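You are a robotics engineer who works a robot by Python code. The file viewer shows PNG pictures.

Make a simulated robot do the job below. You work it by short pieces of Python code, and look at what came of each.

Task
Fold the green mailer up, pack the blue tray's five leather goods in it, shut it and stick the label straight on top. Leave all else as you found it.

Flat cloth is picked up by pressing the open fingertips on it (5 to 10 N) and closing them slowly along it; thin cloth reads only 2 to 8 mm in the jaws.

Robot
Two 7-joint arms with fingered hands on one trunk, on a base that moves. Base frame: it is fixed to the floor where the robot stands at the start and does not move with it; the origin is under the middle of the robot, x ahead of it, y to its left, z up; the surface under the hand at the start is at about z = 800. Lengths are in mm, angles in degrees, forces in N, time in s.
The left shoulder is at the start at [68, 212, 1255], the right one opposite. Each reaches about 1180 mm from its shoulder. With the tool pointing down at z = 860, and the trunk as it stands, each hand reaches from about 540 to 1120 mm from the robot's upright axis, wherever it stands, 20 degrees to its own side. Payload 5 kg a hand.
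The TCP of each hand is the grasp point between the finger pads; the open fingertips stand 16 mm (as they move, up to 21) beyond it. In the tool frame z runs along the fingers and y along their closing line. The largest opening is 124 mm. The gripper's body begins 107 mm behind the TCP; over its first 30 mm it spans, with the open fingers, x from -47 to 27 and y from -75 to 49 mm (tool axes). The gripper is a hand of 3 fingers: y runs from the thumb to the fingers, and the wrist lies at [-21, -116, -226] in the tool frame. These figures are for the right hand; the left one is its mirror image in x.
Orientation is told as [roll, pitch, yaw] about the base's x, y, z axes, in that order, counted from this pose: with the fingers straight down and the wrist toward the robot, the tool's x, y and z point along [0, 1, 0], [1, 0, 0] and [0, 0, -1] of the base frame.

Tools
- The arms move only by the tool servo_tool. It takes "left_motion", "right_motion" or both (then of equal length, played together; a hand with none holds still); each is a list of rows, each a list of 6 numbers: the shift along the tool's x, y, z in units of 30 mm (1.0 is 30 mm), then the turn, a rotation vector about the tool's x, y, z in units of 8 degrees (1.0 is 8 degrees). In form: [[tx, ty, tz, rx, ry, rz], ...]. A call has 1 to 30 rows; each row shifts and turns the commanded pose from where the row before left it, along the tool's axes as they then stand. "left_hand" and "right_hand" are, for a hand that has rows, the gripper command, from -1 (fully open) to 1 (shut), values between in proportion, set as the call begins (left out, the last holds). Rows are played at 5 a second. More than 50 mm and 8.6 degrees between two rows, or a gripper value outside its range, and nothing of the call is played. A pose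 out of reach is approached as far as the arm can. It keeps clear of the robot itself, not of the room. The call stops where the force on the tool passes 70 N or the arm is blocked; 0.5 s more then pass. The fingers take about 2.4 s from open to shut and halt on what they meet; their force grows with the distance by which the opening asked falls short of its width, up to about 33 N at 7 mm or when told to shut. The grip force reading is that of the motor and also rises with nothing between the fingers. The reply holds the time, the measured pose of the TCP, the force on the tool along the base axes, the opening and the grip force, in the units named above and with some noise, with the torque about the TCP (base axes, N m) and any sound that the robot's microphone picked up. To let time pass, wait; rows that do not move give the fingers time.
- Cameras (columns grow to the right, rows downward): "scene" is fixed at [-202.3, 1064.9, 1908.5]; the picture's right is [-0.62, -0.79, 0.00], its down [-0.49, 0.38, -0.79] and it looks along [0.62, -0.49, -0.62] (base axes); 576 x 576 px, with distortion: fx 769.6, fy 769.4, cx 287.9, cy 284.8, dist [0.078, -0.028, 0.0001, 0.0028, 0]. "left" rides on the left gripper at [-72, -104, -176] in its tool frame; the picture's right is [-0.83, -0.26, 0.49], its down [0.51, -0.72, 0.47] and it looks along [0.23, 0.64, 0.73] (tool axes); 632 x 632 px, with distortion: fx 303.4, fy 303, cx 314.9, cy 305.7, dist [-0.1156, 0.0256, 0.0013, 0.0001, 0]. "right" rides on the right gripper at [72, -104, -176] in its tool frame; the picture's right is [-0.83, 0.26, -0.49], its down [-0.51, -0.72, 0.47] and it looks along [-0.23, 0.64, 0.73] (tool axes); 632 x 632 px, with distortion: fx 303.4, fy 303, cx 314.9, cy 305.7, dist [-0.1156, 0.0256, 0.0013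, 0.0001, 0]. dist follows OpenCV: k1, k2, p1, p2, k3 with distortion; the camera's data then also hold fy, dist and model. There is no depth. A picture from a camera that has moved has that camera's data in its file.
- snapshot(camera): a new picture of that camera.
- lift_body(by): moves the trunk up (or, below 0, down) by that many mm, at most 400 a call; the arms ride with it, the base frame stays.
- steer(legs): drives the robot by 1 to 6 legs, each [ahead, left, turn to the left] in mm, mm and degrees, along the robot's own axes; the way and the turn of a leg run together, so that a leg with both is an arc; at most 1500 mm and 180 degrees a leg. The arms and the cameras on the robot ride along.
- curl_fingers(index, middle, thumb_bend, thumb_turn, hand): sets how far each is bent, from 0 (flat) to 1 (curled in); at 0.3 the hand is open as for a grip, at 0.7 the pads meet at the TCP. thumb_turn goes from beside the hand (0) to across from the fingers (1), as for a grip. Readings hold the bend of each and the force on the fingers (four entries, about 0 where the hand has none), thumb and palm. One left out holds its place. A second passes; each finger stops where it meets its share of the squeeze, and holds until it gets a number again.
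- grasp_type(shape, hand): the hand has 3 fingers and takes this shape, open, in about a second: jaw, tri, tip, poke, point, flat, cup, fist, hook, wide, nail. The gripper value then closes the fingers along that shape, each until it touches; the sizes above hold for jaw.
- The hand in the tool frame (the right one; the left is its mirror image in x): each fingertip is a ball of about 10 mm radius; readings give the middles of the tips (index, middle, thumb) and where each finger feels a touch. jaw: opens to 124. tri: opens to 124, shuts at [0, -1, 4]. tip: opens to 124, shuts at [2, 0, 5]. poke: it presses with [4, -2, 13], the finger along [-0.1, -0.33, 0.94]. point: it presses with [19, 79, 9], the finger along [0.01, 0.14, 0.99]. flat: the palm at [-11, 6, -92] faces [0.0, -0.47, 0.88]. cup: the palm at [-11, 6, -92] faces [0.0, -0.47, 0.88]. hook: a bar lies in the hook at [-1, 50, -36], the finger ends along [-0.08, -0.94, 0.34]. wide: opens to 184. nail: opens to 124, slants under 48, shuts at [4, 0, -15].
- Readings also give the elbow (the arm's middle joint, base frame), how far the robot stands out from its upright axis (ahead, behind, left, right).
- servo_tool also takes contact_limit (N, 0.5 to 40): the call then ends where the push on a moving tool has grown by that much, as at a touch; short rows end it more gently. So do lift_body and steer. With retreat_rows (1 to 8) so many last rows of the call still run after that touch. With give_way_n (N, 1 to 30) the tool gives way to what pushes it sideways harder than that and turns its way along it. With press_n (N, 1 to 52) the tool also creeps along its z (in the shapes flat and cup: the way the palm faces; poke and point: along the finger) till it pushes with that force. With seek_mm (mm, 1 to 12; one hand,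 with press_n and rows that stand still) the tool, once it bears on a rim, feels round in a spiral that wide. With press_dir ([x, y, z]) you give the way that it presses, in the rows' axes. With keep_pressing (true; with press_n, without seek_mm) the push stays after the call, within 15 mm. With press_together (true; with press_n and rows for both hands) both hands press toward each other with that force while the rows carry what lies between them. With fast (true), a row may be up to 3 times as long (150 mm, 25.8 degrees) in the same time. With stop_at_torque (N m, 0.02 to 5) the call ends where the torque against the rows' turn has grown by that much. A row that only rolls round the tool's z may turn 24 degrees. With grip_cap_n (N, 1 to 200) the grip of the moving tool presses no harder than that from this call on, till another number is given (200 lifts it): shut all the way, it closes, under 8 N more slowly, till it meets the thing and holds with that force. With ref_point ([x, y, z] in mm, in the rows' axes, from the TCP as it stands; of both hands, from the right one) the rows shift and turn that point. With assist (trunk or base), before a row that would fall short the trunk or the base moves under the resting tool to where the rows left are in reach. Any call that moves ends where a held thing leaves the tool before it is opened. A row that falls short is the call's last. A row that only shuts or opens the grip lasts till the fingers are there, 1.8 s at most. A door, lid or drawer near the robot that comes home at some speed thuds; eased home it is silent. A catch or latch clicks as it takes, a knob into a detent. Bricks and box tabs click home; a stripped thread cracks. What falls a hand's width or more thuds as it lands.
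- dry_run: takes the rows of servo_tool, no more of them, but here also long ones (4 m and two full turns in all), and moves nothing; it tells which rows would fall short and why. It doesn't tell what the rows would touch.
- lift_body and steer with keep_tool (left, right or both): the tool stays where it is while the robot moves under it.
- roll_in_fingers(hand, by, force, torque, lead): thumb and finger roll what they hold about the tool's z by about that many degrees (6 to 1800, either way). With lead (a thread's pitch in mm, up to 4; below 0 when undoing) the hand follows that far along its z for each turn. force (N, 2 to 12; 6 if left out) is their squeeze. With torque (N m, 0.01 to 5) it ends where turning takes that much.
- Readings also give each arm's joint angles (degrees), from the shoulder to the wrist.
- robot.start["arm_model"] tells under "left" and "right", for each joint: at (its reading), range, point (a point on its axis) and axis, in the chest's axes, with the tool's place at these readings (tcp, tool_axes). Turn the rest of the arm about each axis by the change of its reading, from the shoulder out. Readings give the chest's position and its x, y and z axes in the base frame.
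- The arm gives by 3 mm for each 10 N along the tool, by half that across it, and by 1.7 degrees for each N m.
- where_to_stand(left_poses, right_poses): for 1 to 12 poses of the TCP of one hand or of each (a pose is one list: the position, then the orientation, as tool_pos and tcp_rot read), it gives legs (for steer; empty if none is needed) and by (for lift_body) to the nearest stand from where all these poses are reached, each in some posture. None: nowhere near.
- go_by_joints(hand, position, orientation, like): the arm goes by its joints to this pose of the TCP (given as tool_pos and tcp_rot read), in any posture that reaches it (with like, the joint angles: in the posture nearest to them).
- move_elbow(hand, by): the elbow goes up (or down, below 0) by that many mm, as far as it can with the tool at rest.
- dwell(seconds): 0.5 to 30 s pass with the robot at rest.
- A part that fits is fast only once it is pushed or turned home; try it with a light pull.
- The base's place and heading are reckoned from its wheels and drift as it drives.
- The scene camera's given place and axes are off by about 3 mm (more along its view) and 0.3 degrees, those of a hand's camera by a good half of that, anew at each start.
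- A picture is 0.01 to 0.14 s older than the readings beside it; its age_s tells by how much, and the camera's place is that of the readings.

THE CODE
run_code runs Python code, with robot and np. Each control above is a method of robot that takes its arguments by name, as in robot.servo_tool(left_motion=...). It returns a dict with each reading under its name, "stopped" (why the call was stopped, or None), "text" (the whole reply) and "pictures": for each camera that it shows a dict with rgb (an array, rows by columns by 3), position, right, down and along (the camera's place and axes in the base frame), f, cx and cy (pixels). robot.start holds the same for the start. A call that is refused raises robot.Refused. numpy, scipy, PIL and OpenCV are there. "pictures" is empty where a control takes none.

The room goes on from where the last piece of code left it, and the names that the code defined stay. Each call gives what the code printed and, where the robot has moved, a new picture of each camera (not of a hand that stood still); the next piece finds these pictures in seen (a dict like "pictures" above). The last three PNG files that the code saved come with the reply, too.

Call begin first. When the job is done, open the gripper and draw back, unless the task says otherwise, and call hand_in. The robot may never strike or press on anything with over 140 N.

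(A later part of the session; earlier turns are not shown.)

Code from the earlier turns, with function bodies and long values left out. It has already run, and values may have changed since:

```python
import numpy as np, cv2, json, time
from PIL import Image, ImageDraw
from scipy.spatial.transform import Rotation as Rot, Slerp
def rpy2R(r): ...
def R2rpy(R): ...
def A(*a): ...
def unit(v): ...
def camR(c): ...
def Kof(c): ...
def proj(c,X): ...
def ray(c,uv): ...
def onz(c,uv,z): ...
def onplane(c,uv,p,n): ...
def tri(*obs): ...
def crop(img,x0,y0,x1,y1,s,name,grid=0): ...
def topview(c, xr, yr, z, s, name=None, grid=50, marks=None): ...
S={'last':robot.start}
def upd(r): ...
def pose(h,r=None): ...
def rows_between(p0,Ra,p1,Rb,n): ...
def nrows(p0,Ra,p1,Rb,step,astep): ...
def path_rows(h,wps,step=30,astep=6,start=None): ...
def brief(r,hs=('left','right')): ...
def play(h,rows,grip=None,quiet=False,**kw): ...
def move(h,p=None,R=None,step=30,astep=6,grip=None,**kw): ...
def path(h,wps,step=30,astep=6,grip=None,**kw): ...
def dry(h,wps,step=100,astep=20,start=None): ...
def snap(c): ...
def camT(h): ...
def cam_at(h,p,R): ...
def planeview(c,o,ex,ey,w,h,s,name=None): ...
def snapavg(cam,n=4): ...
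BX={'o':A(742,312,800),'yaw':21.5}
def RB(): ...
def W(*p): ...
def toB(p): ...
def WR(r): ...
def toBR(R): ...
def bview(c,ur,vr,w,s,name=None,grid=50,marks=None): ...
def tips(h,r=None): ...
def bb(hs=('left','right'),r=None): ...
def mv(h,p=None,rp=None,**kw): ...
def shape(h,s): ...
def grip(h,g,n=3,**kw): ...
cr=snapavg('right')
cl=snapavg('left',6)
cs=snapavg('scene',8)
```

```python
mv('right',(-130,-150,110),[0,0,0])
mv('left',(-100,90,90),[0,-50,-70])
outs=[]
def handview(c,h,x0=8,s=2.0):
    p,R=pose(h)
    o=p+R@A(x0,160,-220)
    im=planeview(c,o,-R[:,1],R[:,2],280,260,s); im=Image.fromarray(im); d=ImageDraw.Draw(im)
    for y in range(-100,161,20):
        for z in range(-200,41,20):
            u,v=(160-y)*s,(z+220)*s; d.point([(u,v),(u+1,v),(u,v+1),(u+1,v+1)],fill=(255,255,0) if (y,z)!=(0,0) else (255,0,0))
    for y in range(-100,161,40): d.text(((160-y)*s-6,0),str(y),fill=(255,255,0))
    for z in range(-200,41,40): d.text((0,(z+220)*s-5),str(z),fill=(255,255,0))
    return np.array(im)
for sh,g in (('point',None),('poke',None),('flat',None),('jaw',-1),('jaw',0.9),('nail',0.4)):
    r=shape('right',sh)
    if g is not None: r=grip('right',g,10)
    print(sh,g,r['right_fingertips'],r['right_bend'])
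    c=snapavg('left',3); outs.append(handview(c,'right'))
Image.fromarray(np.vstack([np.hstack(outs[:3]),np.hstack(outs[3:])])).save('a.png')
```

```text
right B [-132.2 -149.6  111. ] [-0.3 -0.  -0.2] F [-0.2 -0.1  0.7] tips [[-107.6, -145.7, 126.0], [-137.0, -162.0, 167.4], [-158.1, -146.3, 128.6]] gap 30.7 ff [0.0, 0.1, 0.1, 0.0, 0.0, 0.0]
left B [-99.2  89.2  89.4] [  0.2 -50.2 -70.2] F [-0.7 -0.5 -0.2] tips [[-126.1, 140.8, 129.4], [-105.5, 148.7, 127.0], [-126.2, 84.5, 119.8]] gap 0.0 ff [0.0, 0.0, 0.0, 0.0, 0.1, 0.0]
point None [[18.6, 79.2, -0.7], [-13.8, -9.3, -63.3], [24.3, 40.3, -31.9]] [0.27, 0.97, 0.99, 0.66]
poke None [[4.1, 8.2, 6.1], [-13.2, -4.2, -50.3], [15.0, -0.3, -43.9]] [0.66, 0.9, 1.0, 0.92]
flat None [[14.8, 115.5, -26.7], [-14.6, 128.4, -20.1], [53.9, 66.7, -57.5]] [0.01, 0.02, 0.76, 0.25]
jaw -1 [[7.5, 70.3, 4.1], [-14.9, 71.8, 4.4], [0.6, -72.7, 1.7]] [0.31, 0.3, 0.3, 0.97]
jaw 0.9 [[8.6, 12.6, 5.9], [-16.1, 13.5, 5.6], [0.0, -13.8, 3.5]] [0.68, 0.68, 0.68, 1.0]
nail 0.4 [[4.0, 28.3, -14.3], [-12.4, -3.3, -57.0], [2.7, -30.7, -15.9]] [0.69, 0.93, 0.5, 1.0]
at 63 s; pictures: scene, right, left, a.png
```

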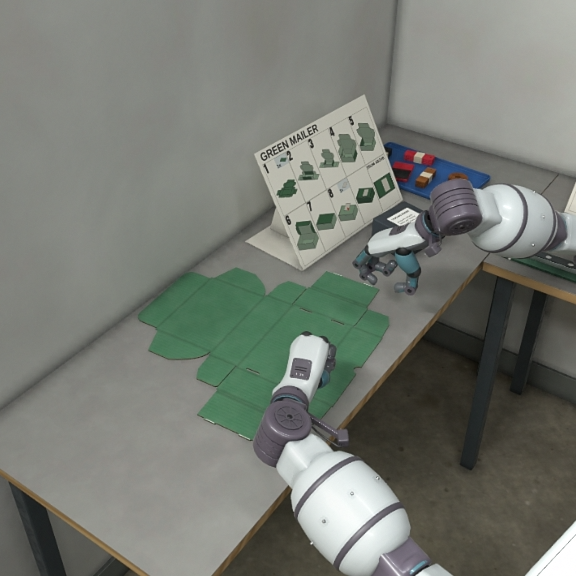

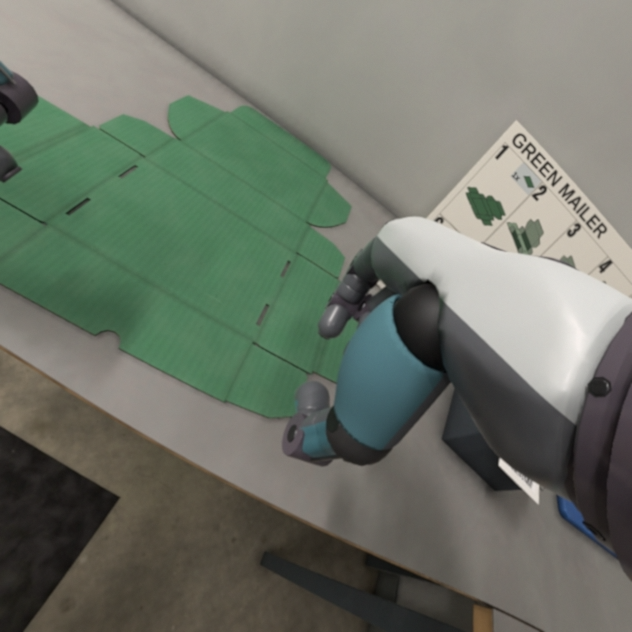

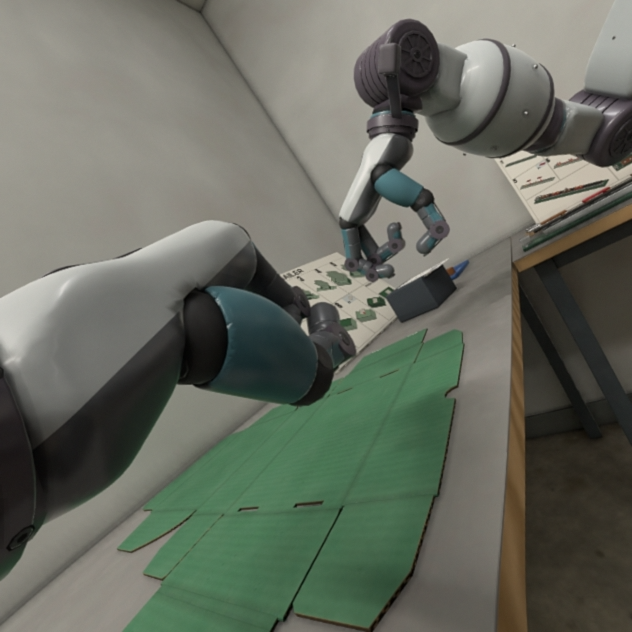

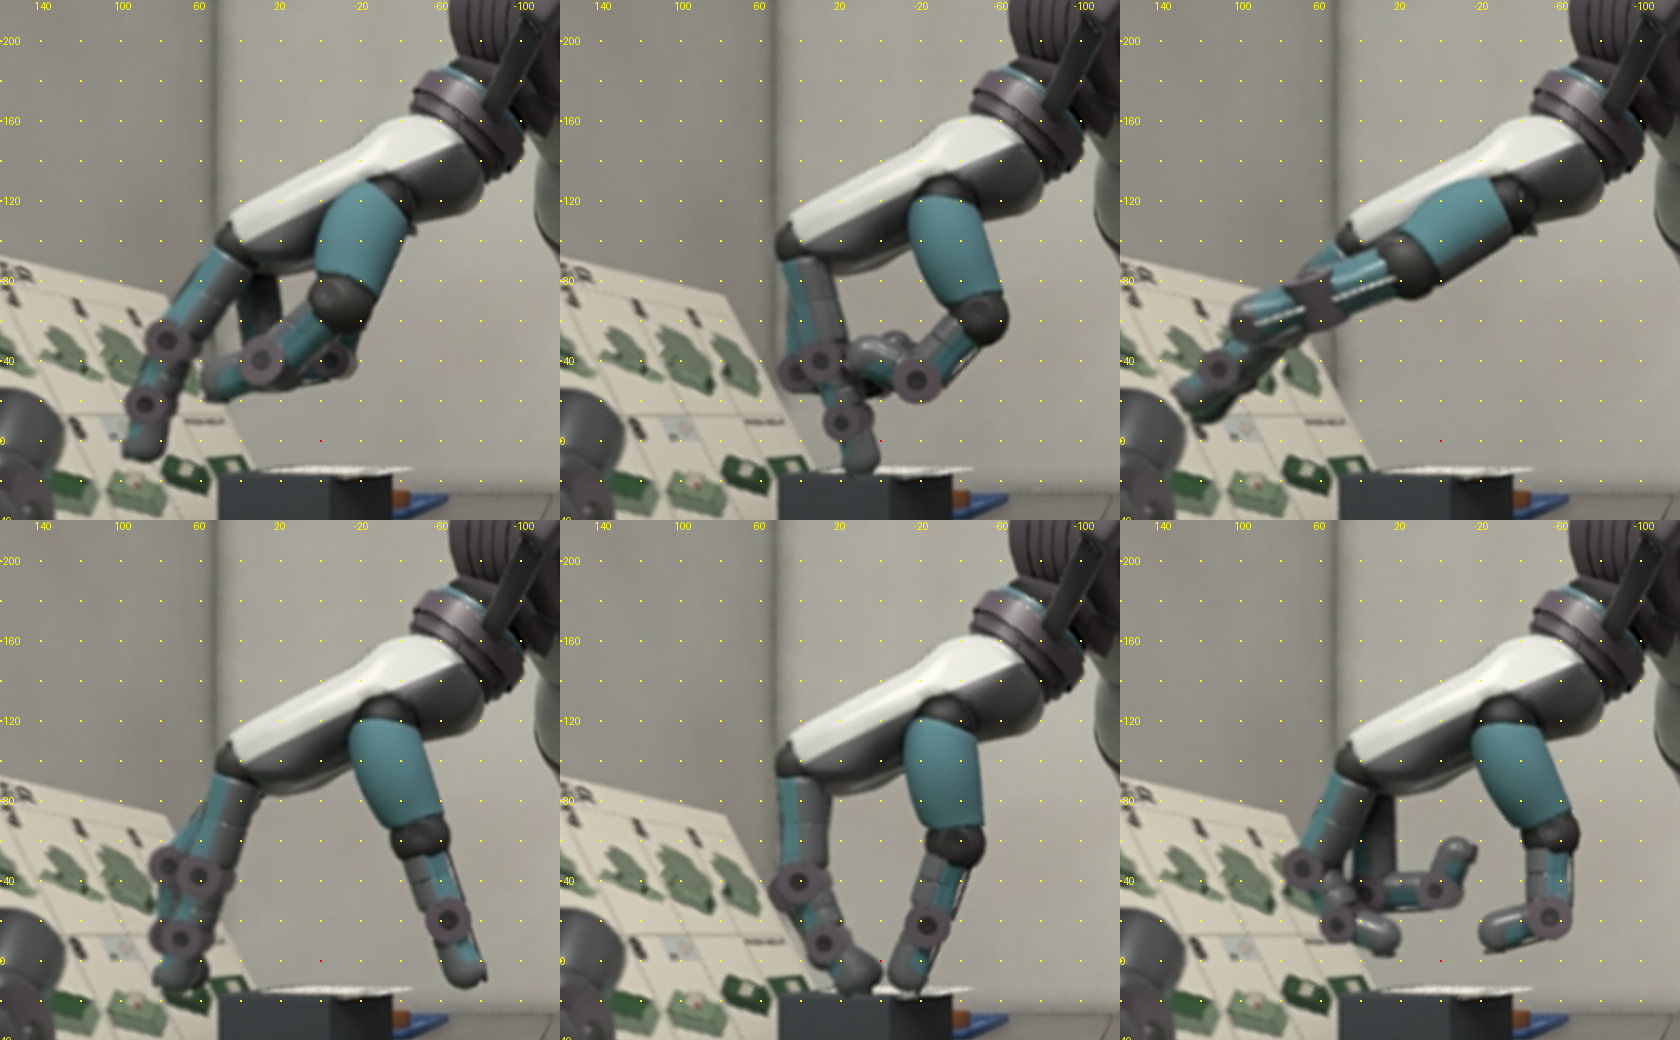

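```python
mv('left',(-80,250,120),[0,0,0])
shape('left','poke'); shape('right','poke')
def touch(h,d,dist,lim=2.0,step=3):
    p,R=pose(h); d=RB()@unit(d)
    n=int(np.ceil(dist/step)); rows=[list(R.T@d*dist/n/30)+[0,0,0]]*n
    r=play(h,rows,quiet=True,contact_limit=lim); bb(h); return r
def still(t=0.6):
    return upd(robot.dwell(seconds=t))
for h,pts in (('left',[(-110,230),(-40,230)]),('right',[(-110,-230),(-40,-230)])):
    for u,v in pts:
        mv(h,(u,v,45),[0,0,0]); mv(h,(u,v,27),[0,0,0]); touch(h,(0,0,-1),20,2.0,1.5); r=still(); bb(h)
        mv(h,(u,v,60),[0,0,0])
```

```text
left B [-79.5 249.6 120.5] [-0.4 -0.1  0. ] F [-0.2 -0.5 -0.7] tips [[-85.8, 242.5, 190.4], [-87.9, 264.6, 189.1], [-59.2, 222.8, 143.9]] gap 0.0 ff [0.0, 0.0, 0.1, 0.0, 0.0, 0.0]
left B [-111.7  230.6   46. ] [ 0.2 -0.1 -0.1] F [ 0.1 -0.7 -0.1] tips [[-111.0, 226.0, 41.1], [-116.7, 243.0, 103.0], [-115.5, 222.0, 96.0]] gap 0.0 ff [0.1, 0.1, 0.0, 0.1, 0.1, 0.1]
left B [-108.5  229.8   25.9] [0.2 0.2 0.2] F [ 0.1  0.3 -0.5] tips [[-107.8, 225.2, 21.0], [-113.4, 242.2, 83.0], [-112.0, 221.2, 75.9]] gap 0.0 ff [0.0, 0.1, 0.0, 0.1, 0.1, 0.0]
left B [-110.5  229.6   16.3] [0.2 0.2 0.2] F [-0.1 -0.8 -0.3] tips [[-110.6, 224.3, 11.8], [-115.3, 241.9, 73.4], [-113.9, 221.0, 66.3]] gap 0.0 ff [0.1, 0.1, 0.0, 0.0, 0.0, 0.0]
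  STOPPED: stopped in row 11 (left hand): the force on the tool changed by as much as was asked; the commanded pose now lies on the row's line, as far along as the tool got
left B [-110.5  229.6   16.4] [0.2 0.2 0.2] F [-0.3 -0.2  0.5] tips [[-110.0, 225.5, 12.4], [-115.3, 241.9, 73.5], [-113.9, 221.0, 66.4]] gap 0.0 ff [0.4, 0.0, 0.0, 0.0, 0.1, 0.1]
left B [-109.   232.1   60.4] [-0.3 -0.2 -0.1] F [-0.1 -0.2  0.3] tips [[-108.5, 228.0, 56.4], [-114.2, 245.0, 117.3], [-112.9, 224.0, 110.4]] gap 0.0 ff [0.1, 0.0, 0.0, 0.0, 0.0, 0.0]
left B [-39.9 227.1  43.1] [ 0.2  0.3 -0.1] F [-0.3  0.3  0.8] tips [[-39.5, 223.1, 39.1], [-44.6, 239.5, 100.2], [-43.4, 218.6, 93.1]] gap 0.0 ff [0.0, 0.0, 0.0, 0.0, 0.0, 0.1]
left B [-41.8 230.5  27.1] [ 0.2  0.2 -0.1] F [-0.3  0.6  0.1] tips [[-41.4, 226.4, 23.1], [-46.6, 242.9, 84.2], [-45.4, 221.9, 77.1]] gap 0.0 ff [0.1, 0.1, 0.0, 0.0, 0.0, 0.1]
left B [-40.9 231.6  16.9] [ 0.2  0.2 -0.1] F [ 0.1 -0.   1.3] tips [[-40.4, 227.5, 12.9], [-45.6, 244.0, 74.0], [-45.4, 223.5, 67.2]] gap 0.0 ff [0.5, 0.1, 0.1, 0.0, 0.1, 0.0]
  STOPPED: stopped in row 9 (left hand): the force on the tool changed by as much as was asked; the commanded pose now lies on the row's line, as far along as the tool got
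left B [-40.7 231.6  16.9] [ 0.2  0.2 -0.1] F [ 0.2 -0.1  0.2] tips [[-40.3, 227.6, 12.9], [-45.5, 244.1, 74.0], [-45.3, 223.6, 67.2]] gap 0.0 ff [0.5, 0.0, 0.1, 0.1, 0.0, 0.0]
left B [-38.  229.2  59.6] [-0.3 -0.1  0.3] F [0.  0.6 0.5] tips [[-37.4, 225.0, 55.6], [-43.1, 242.0, 116.5], [-42.7, 221.5, 109.9]] gap 0.0 ff [0.0, 0.0, 0.1, 0.0, 0.1, 0.0]
right B [-110.1 -227.7   45.5] [-0.2 -0.1 -0.1] F [-0.1 -0.1  0.2] tips [[-108.4, -223.2, 41.5], [-114.0, -240.6, 100.5], [-115.2, -219.7, 95.8]] gap 0.1 ff [0.1, 0.0, 0.2, 0.1, 0.0, 0.0]
right B [-109.9 -230.5   25.4] [ 0.3  0.2 -0.2] F [ 0.8  0.1 -0.2] tips [[-108.2, -225.9, 21.4], [-113.6, -243.8, 80.3], [-114.7, -222.9, 75.8]] gap 0.1 ff [0.1, 0.0, 0.0, 0.0, 0.0, 0.1]
right B [-108.9 -230.4   15.4] [ 0.3  0.2 -0.2] F [-0.3  0.1  0.5] tips [[-107.5, -225.2, 11.0], [-112.6, -243.8, 70.3], [-113.7, -222.9, 65.8]] gap 0.1 ff [0.3, 0.1, 0.0, 0.0, 0.1, 0.1]
  STOPPED: stopped in row 11 (right hand): the force on the tool changed by as much as was asked; the commanded pose now lies on the row's line, as far along as the tool got
right B [-109.1 -230.5   15.3] [ 0.3  0.2 -0.2] F [-0.3 -0.4  0.3] tips [[-107.7, -225.2, 10.9], [-112.7, -243.8, 70.2], [-113.9, -222.9, 65.7]] gap 0.1 ff [0.2, 0.1, 0.0, 0.0, 0.1, 0.1]
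right B [-109.6 -228.9   60.1] [-0.2 -0.2  0.3] F [ 0.1 -0.7  0.1] tips [[-110.0, -223.8, 55.9], [-113.5, -241.8, 115.1], [-114.6, -221.0, 110.2]] gap 0.1 ff [0.0, 0.0, 0.0, 0.1, 0.0, 0.1]
right B [ -41.8 -231.2   45. ] [-0.   0.3 -0. ] F [ 0.  -0.2  0.7] tips [[-42.3, -226.1, 40.8], [-45.3, -244.3, 100.0], [-46.4, -223.5, 95.1]] gap 0.1 ff [0.1, 0.0, 0.0, 0.1, 0.0, 0.0]
right B [ -40.3 -230.2   27.2] [0. 0. 0.] F [0.4 0.4 0.7] tips [[-40.7, -225.1, 23.0], [-44.1, -243.3, 82.2], [-45.1, -222.5, 77.3]] gap 0.1 ff [0.0, 0.0, 0.0, 0.0, 0.0, 0.0]
right B [ -39.2 -229.4   17.6] [-0.  -0.1  0. ] F [-1.   0.7  2.1] tips [[-38.1, -225.6, 13.4], [-43.1, -242.5, 72.6], [-44.1, -221.7, 67.7]] gap 0.1 ff [1.3, 0.0, 0.1, 0.0, 0.0, 0.0]
  STOPPED: stopped in row 9 (right hand): the force on the tool changed by as much as was asked; the commanded pose now lies on the row's line, as far along as the tool got
right B [ -39.1 -229.5   17.6] [-0.  -0.1  0. ] F [-0.7  1.2  1.7] tips [[-38.0, -225.7, 13.4], [-43.0, -242.6, 72.6], [-44.0, -221.8, 67.7]] gap 0.1 ff [1.3, 0.0, 0.0, 0.1, 0.0, 0.1]
right B [ -39.6 -230.4   58.8] [-0.  -0.1  0. ] F [ 0.3  1.  -0.6] tips [[-38.4, -225.4, 54.8], [-43.5, -243.5, 113.8], [-43.7, -221.9, 109.4]] gap 0.1 ff [0.0, 0.0, 0.0, 0.0, 0.1, 0.0]
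at 93 s; pictures: scene, right, left
```

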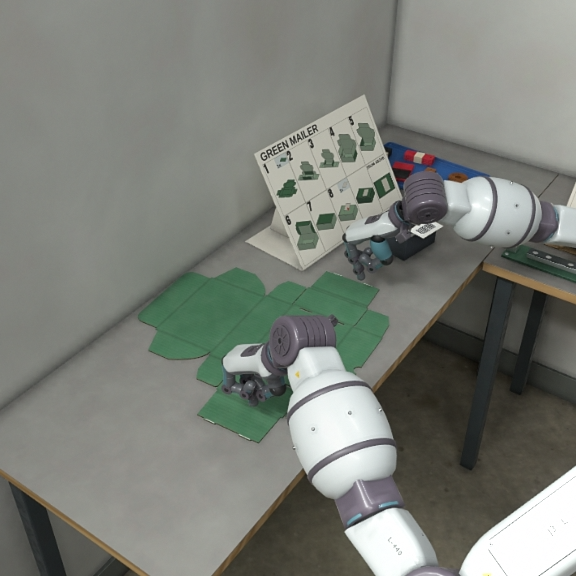

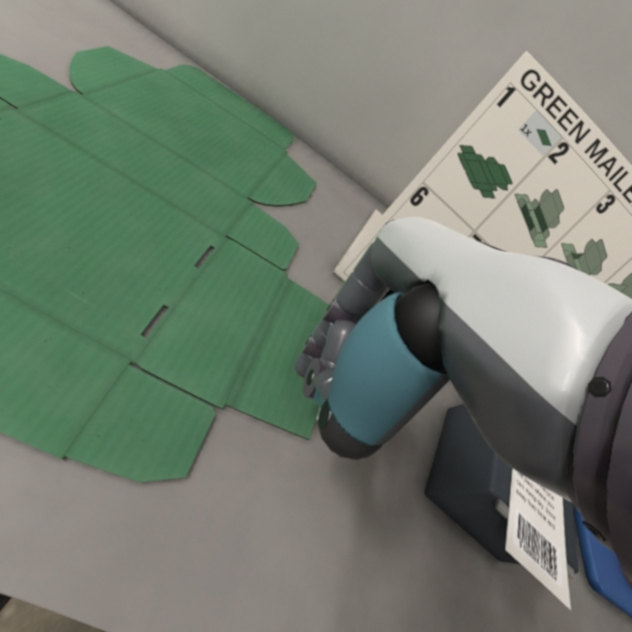

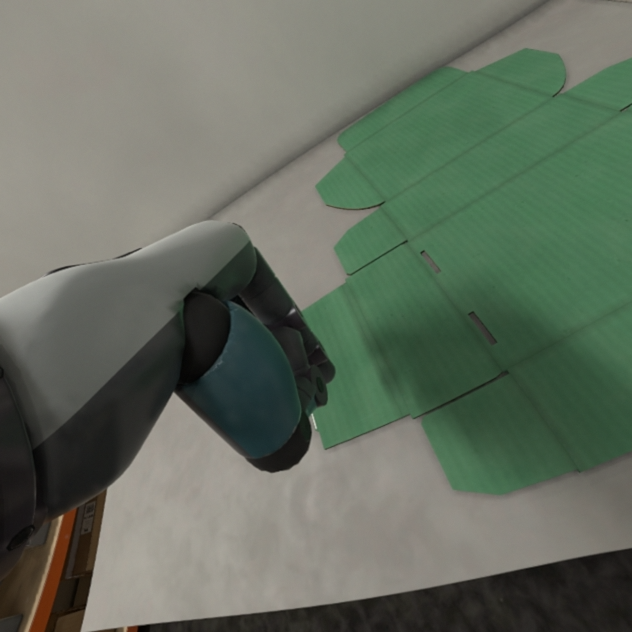

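```python
src = r'''
CMD={}
def resync(h):
    CMD[h]=pose(h)
def cmd(h):
    if h not in CMD: resync(h)
    return CMD[h]
def apply_rows(p,R,rows):
    p=p.copy(); R=R.copy()
    for w in rows:
        p=p+R@(A(w[:3])*30); R=R@Rot.from_rotvec(np.radians(A(w[3:])*8)).as_matrix()
    return p,R
def playb(rowsd,grips=None,**kw):
    n=max(len(v) for v in rowsd.values()); r=None
    rowsd={h:list(v)+[[0]*6]*(n-len(v)) for h,v in rowsd.items()}
    for h in rowsd: cmd(h)
    for i in range(0,n,30):
        a={h+'_motion':[[float(x) for x in w] for w in v[i:i+30]] for h,v in rowsd.items()}
        for h,g in (grips or {}).items():
            if g is not None: a[h+'_hand']=g
        r=upd(robot.servo_tool(**a,**kw))
        for h,v in rowsd.items():
            CMD[h]=apply_rows(*CMD[h],v[i:i+30])
            p,R=pose(h); e=np.linalg.norm(p-CMD[h][0]); ea=np.degrees(np.linalg.norm(Rot.from_matrix(R.T@CMD[h][1]).as_rotvec()))
            if r['stopped'] or any(k in kw for k in ('press_n','give_way_n','ref_point','assist')): resync(h)
            elif e>7 or ea>4: print('  !! off',h,round(e,1),round(ea,1)); resync(h)
        if r['stopped']: break
    return r
def play(h,rows,grip=None,quiet=False,**kw):
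    r=playb({h:rows},{h:grip},**kw)
    if not quiet: brief(r,h)
    return r
def path_rows(h,wps,step=30,astep=6,start=None):
    p,R=start or cmd(h); rows=[]
    for p1,R1 in wps:
        p1=p if p1 is None else np.array(p1,float); R1=R if R1 is None else R1
        rows+=rows_between(p,R,p1,R1,nrows(p,R,p1,R1,step,astep)); p,R=p1,R1
    return rows
def asR(rp): return None if rp is None else (RB()@rp if np.shape(rp)==(3,3) else WR(rp))
def tippose(pt,rp,off):
    R=asR(rp); return W(pt)-R@A(off),R
def mt(h,pt,rp,off,show=True,**kw):
    p,R=tippose(pt,rp,off); r=move(h,p,R,quiet=True,**kw)
    if show: bb(h)
    return r
def mpath(h,lst,off,step=30,astep=6,show=True,**kw):
    r=path(h,[tippose(pt,rp,off) for pt,rp in lst],step,astep,quiet=True,**kw)
    if show: bb(h)
    return r
def rel(h,d,step=30,show=True,**kw):
    p,R=cmd(h); r=move(h,p+RB()@A(d),None,step=step,quiet=True,**kw)
    if show: bb(h)
    return r
def both(tl,tr,step=20,astep=5,**kw):
    t={'left':tl,'right':tr}; n=max(nrows(*cmd(h),*t[h],step,astep) for h in t)
    r=playb({h:rows_between(*cmd(h),*t[h],n) for h in t},**kw); bb(); return r
def touch(h,d,dist,lim=2.0,step=3):
    p,R=cmd(h); d=RB()@unit(d)
    n=int(np.ceil(dist/step)); rows=[list(R.T@d*dist/n/30)+[0,0,0]]*n
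    r=play(h,rows,quiet=True,contact_limit=lim); bb(h); return r
def ftip(h,i=0): return A(S['last'][h+'_fingertips'][i])
def curl(h,**k): return upd(robot.curl_fingers(hand=h,**k))
def bb(hs=('left','right'),r=None):
    r=r or S['last']
    if isinstance(hs,str): hs=(hs,)
    for h in hs:
        p,R=pose(h,r); print(h[0].upper(),toB(p).round(1),toBR(R).round(1),'F',(A(r[h+'_ft_force'])@RB()).round(1),'tips',toB(tips(h,r)).round(1).tolist(),'gap',r[h+'_finger_gap'],'ff',r[h+'_finger forces'])
    if r['stopped']: print('  STOPPED:',r['stopped'][:150])
    for l in r['text'].split('\n'):
        if any(w in l.lower() for w in ('sound','short','click','thud','heard','microphone')) and (not r['stopped'] or r['stopped'] not in l): print('  NOTE:',l)
'''
open('h4.py','w').write(src); exec(src)
mv('left',(-120,200,70),[0,0,0]); mv('right',(-120,-200,70),[0,0,0])
shape('left','flat'); shape('right','flat'); bb()
for h,s in (('left',1),('right',-1)):
    mt(h,(0,s*220,25),[0,5,0],ftip(h,1))
    touch(h,(0,0,-1),20,2,1.5)
    rel(h,(0,0,-3))
r=still(); bb(); print(r['text'])
```

```text
L [-122.   199.3   72.3] [-0.2  0.  -0.1] F [-0.9  0.  -1.4] tips [[-121.5, 195.1, 68.3], [-126.9, 212.1, 129.3], [-126.7, 191.5, 122.6]] gap 0.0 ff [0.1, 0.1, 0.0, 0.0, 0.0, 0.1]
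R [-120.5 -199.5   70.2] [ 0.1 -0.1  0. ] F [-0.4 -0.3  0.1] tips [[-119.3, -194.5, 66.2], [-124.4, -212.7, 125.2], [-124.6, -191.1, 120.8]] gap 0.1 ff [0.0, 0.0, 0.0, 0.1, 0.1, 0.0]
L [-121.7  199.5   72.2] [-0.2  0.2 -0.1] F [ 0.1 -0.2  0.6] tips [[-6.3, 183.9, 98.0], [9.2, 213.9, 95.8], [-52.4, 148.4, 129.9]] gap 0.0 ff [0.1, 0.1, 0.0, 0.0, 0.0, 0.0]
R [-120.3 -199.4   70.7] [0.1 0.  0. ] F [ 0.2  0.3 -1.1] tips [[-4.1, -185.6, 96.5], [3.8, -214.8, 87.2], [-53.5, -145.5, 127.0]] gap 0.1 ff [0.0, 0.0, 0.0, 0.1, 0.1, 0.1]
L [-134.9  204.4   15.8] [ 0.   5.  -0.2] F [-0.2 -0.8  0.5] tips [[-13.4, 187.6, 35.7], [-2.4, 218.5, 28.4], [-61.2, 153.0, 67.4]] gap 0.0 ff [0.0, 0.1, 0.0, 0.0, 0.0, 0.0]
L [-134.4  203.9   -2.2] [-0.   4.7 -0.2] F [-0.4  0.1  1.1] tips [[-13.4, 187.4, 19.2], [-2.1, 218.0, 11.1], [-61.0, 152.5, 49.7]] gap 119.0 ff [0.0, 1.1, 0.1, 0.1, 0.0, 0.1]
  STOPPED: stopped in row 14 (left hand): the force on the tool changed by as much as was asked; the commanded pose now lies on the row's line, as far along as t
L [-133.9  203.8   -3.2] [ 0.   4.6 -0.2] F [-0.1 -0.3  2.8] tips [[-13.0, 187.3, 18.4], [-0.7, 218.6, 11.8], [-60.6, 152.4, 48.9]] gap 119.0 ff [0.0, 2.3, 0.1, 0.0, 0.0, 0.0]
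R [-133.6 -204.3   14.4] [ 0.1  5.  -0. ] F [ 0.1 -0.4  1.4] tips [[-14.7, -188.9, 31.0], [-1.2, -219.8, 26.9], [-60.4, -152.6, 65.1]] gap 0.1 ff [0.0, 0.1, 0.0, 0.0, 0.1, 0.0]
R [-133.  -204.7   -2.4] [0.2 4.6 0. ] F [0.8 0.7 1.1] tips [[-14.2, -189.4, 15.1], [0.1, -219.7, 11.9], [-60.1, -153.1, 48.9]] gap 0.1 ff [0.0, 1.4, 0.0, 0.0, 0.0, 0.1]
  STOPPED: stopped in row 14 (right hand): the force on the tool changed by as much as was asked; the commanded pose now lies on the row's line, as far along as 
R [-132.7 -204.7   -5.3] [0.1 4.2 0. ] F [-0.8  0.2  4.2] tips [[-14.0, -189.4, 13.0], [0.3, -219.7, 10.0], [-60.2, -153.0, 46.4]] gap 0.1 ff [0.0, 3.9, 0.0, 0.0, 0.0, 0.1]
L [-135.1  205.5   -3.9] [ 0.   4.  -0.3] F [-0.3  0.   2. ] tips [[-14.4, 188.9, 18.9], [-3.6, 219.9, 10.6], [-62.4, 154.0, 48.9]] gap 119.0 ff [0.1, 0.8, 0.1, 0.0, 0.0, 0.0]
R [-132.2 -204.6   -5.3] [ 0.1  4.1 -0. ] F [ 0.7 -0.6  1.9] tips [[-13.6, -189.2, 13.2], [0.3, -219.6, 10.1], [-59.8, -152.9, 46.5]] gap 0.1 ff [0.0, 3.3, 0.1, 0.1, 0.0, 0.0]
time_s: 107.5
left_tool_pos: [541.0, 453.7, 796.1]
left_tcp_rot: [0.0, 4.0, 21.2]
left_ft_force: [-0.3, -0.1, 2.0]
left_mean force: [0.53, 0.43, 0.61]
left_moment: [0.05, -0.1, 0.0]
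left_finger_gap: 119.0
left_finger_force: 0.0
left_shape: flat
left_bend: [0.0, 0.01, 0.71, 0.0]
left_finger forces: [0.1, 0.8, 0.1, 0.0, 0.0, 0.0]
left_fingertips: [[-16.0, 118.9, -31.2], [15.1, 130.1, -23.6], [-51.1, 69.1, -57.8]]
left_touch: [-, [14.6, 130.9, -16.5], -]
left_joint angles: [49.4, 44.1, -34.8, 115.7, 28.4, -80.6, 43.2]
left_elbow: [32.4, 579.4, 938.0]
right_tool_pos: [694.0, 73.2, 794.7]
right_tcp_rot: [0.1, 4.1, 21.5]
right_ft_force: [0.9, -0.3, 1.9]
right_mean force: [0.82, -0.03, 3.69]
right_moment: [0.14, -0.4, 0.0]
right_finger_gap: 0.1
right_finger_force: 0.1
right_shape: flat
right_bend: [0.0, 0.0, 0.32, 0.0]
right_finger forces: [0.0, 3.3, 0.1, 0.1, 0.0, 0.0]
right_fingertips: [[15.4, 117.0, -26.9], [-15.0, 131.0, -24.9], [51.8, 68.5, -56.8]]
right_touch: [-, [-15.1, 131.5, -16.8], -]
right_joint angles: [52.5, 40.0, -39.0, 115.0, 26.0, -82.9, 45.1]
right_elbow: [424.9, -372.3, 927.2]
trunk travel left (down, up): [-449.0, 114.0]
robot x, y, heading: [0.2, -1.1, 21.1]
stands out: [820.0, 260.0, 626.0, 597.0]
chest position: [45.8, 17.9, 1264.2]
chest axes: [[0.8409, 0.3226, -0.4346], [-0.3582, 0.9336, 0.0], [0.4058, 0.1557, 0.9006]]
at 107 s; pictures: scene, right, left
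```

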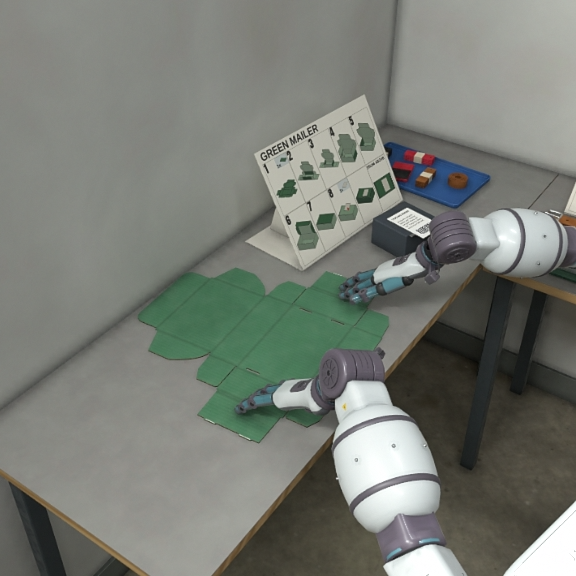

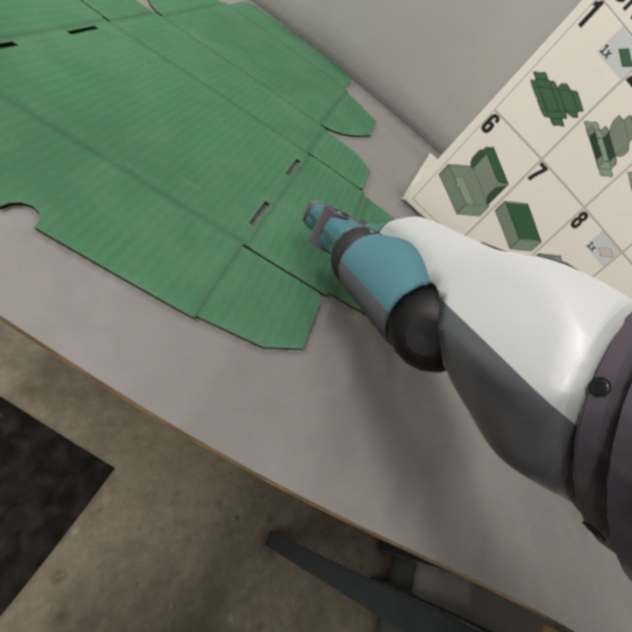

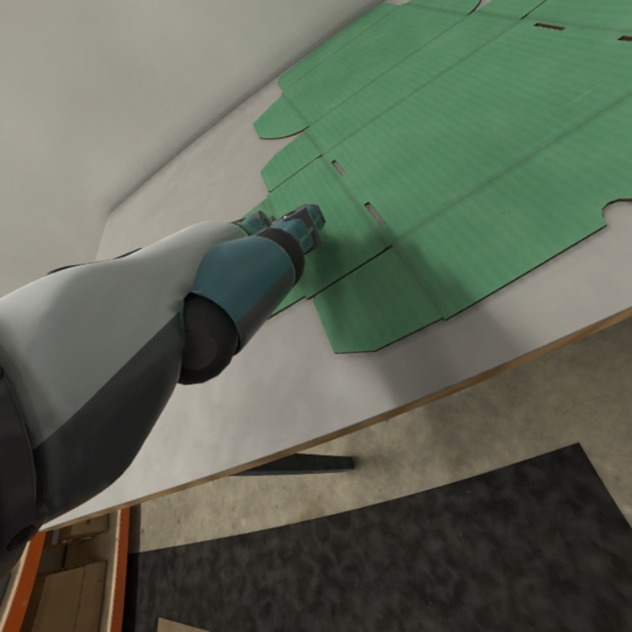

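```python
rel('left',(0,0,-3.5))
r=still(); bb()
def rigid(h,c0,c1,ang,f=1.0,base=None):
    p,R=base or cmd(h); Rz=Rot.from_euler('z',ang*f,degrees=True).as_matrix()
    return W(c0)+(W(c1)-W(c0))*f+Rz@(p-W(c0)), Rz@R
b0={h:cmd(h) for h in ('left','right')}
c0=(-2,-1,0); c1=(-80.5,70,0)
r=both(rigid('left',c0,c1,-4.9,0.4,b0['left']),rigid('right',c0,c1,-4.9,0.4,b0['right']),step=5)
cs=snapavg('scene',3); bview(cs,(-300,400),(-300,400),2,1.5,'a.png')
```

```text
L [-134.8  206.    -5.3] [ 0.1  3.5 -0.2] F [-2.6  0.5  3.4] tips [[-14.2, 189.6, 18.6], [-1.3, 220.6, 11.6], [-62.5, 154.6, 48.1]] gap 119.0 ff [0.1, 3.3, 0.0, 0.0, 0.0, 0.0]
L [-134.4  206.1   -5.7] [ 0.1  3.6 -0.2] F [-0.3 -0.4  3.9] tips [[-13.8, 189.6, 17.9], [-1.0, 220.7, 11.0], [-62.0, 154.7, 47.6]] gap 119.0 ff [0.0, 2.6, 0.0, 0.0, 0.0, 0.1]
R [-133.  -203.9   -3.6] [0.2 4.  0. ] F [ 0.3 -1.   2.6] tips [[-14.4, -188.6, 15.1], [-0.4, -219.1, 11.0], [-60.7, -152.3, 48.5]] gap 0.1 ff [0.0, 4.0, 0.0, 0.1, 0.1, 0.0]
L [-155.8  237.1   -5.8] [-0.   3.5 -2.4] F [ 1.3 -0.5  3. ] tips [[-36.0, 216.1, 18.1], [-23.3, 247.9, 10.3], [-85.5, 183.0, 47.7]] gap 119.0 ff [0.0, 2.9, 0.0, 0.1, 0.1, 0.0]
R [-169.1 -171.8   -4.5] [-0.2  4.  -1.8] F [ 1.9 -1.   4.4] tips [[-50.1, -160.0, 14.1], [-37.0, -190.9, 10.2], [-95.2, -122.1, 47.2]] gap 0.1 ff [0.0, 4.1, 0.0, 0.0, 0.0, 0.0]
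at 111 s; pictures: scene, right, left, a.png
```

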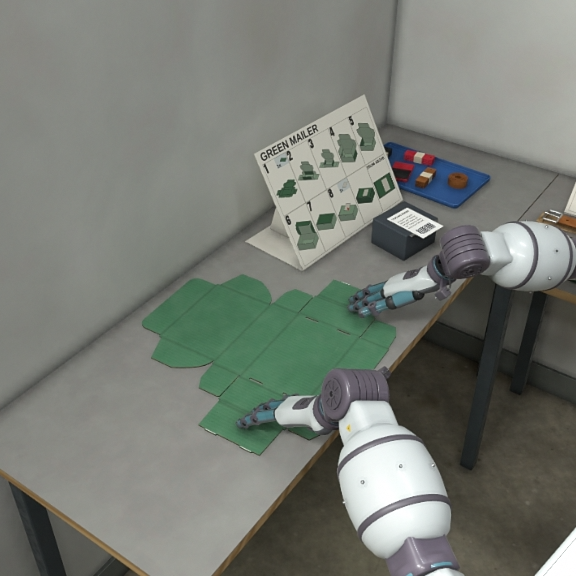

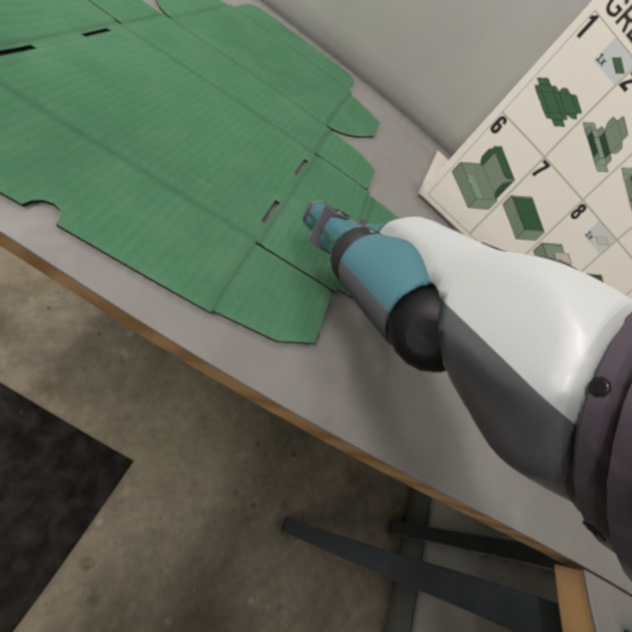

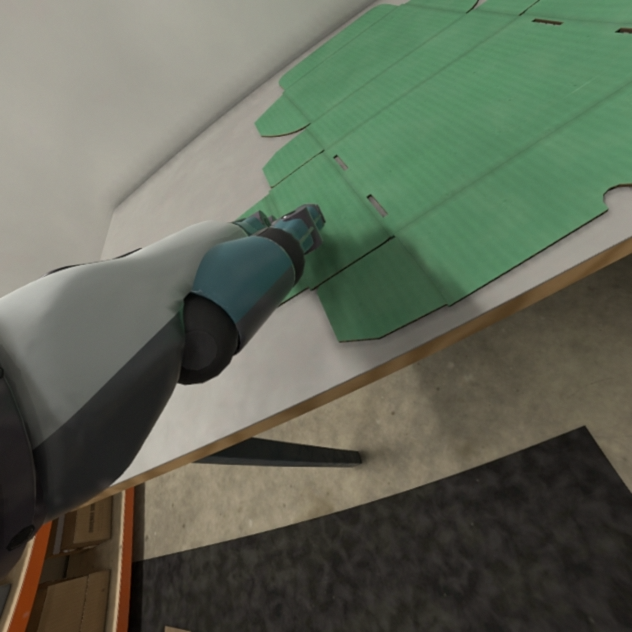

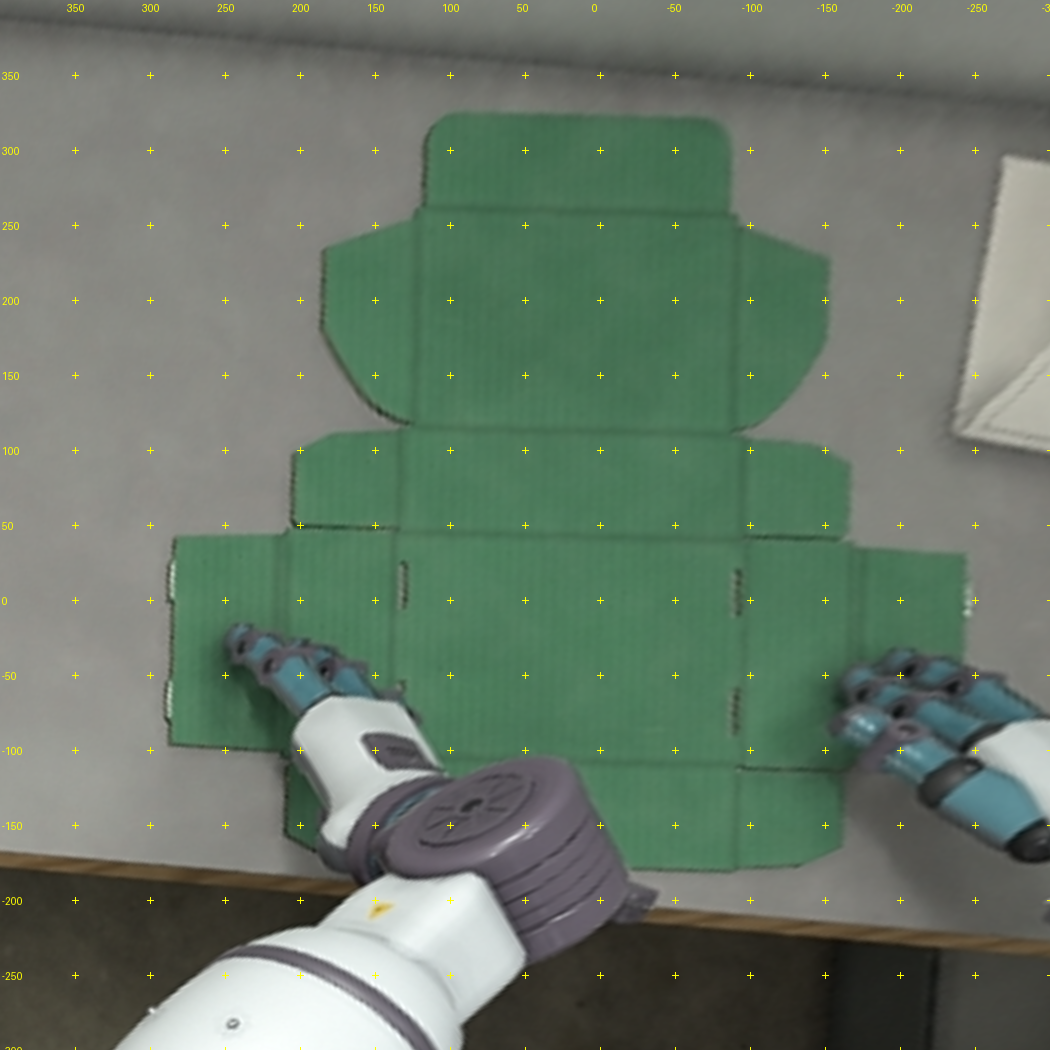

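```python
r=both(rigid('left',c0,c1,-4.9,1.03,b0['left']),rigid('right',c0,c1,-4.9,1.03,b0['right']),step=5)
BX['o']=W(c1); BX['yaw']=16.6; print(BX); bb()
cs=snapavg('scene',3); bview(cs,(-200,450),(-350,350),2,1.5,'a.png')
cl=snapavg('left',3); cr=snapavg('right',3)
bview(cl,(-200,200),(-300,300),2,2,'b.png'); bview(cr,(-200,200),(-300,300),2,2,'c.png')
```

```text
L [-195.7  288.1   -5.8] [ 0.1  3.5 -5.4] F [ 1.1 -1.   4.6] tips [[-77.2, 260.8, 18.1], [-62.9, 290.6, 9.8], [-128.4, 230.3, 47.6]] gap 119.0 ff [0.0, 3.8, 0.0, 0.0, 0.0, 0.1]
R [-230.3 -119.1   -5.2] [-0.1  4.1 -5.2] F [ 1.5 -0.7  3.8] tips [[-110.7, -114.5, 13.2], [-99.9, -145.6, 10.8], [-153.5, -74.0, 46.5]] gap 0.1 ff [0.0, 4.1, 0.1, 0.0, 0.0, 0.0]
{'o': array([641.44629991, 347.62588101, 800.        ]), 'yaw': 16.6}
L [-133.4  207.4   -5.8] [ 0.1  3.5 -0.5] F [ 1.2 -0.9  4.6] tips [[-13.0, 190.3, 18.1], [-1.3, 221.2, 9.8], [-61.4, 155.6, 47.6]] gap 119.0 ff [0.0, 3.8, 0.0, 0.0, 0.0, 0.1]
R [-133.1 -201.2   -5.2] [-0.1  4.1 -0.3] F [ 1.6 -0.6  3.8] tips [[-14.4, -186.4, 13.2], [-0.9, -216.4, 10.8], [-60.4, -149.7, 46.5]] gap 0.1 ff [0.0, 4.1, 0.1, 0.0, 0.0, 0.0]
at 115 s; pictures: scene, right, left, a.png, b.png, c.png
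```

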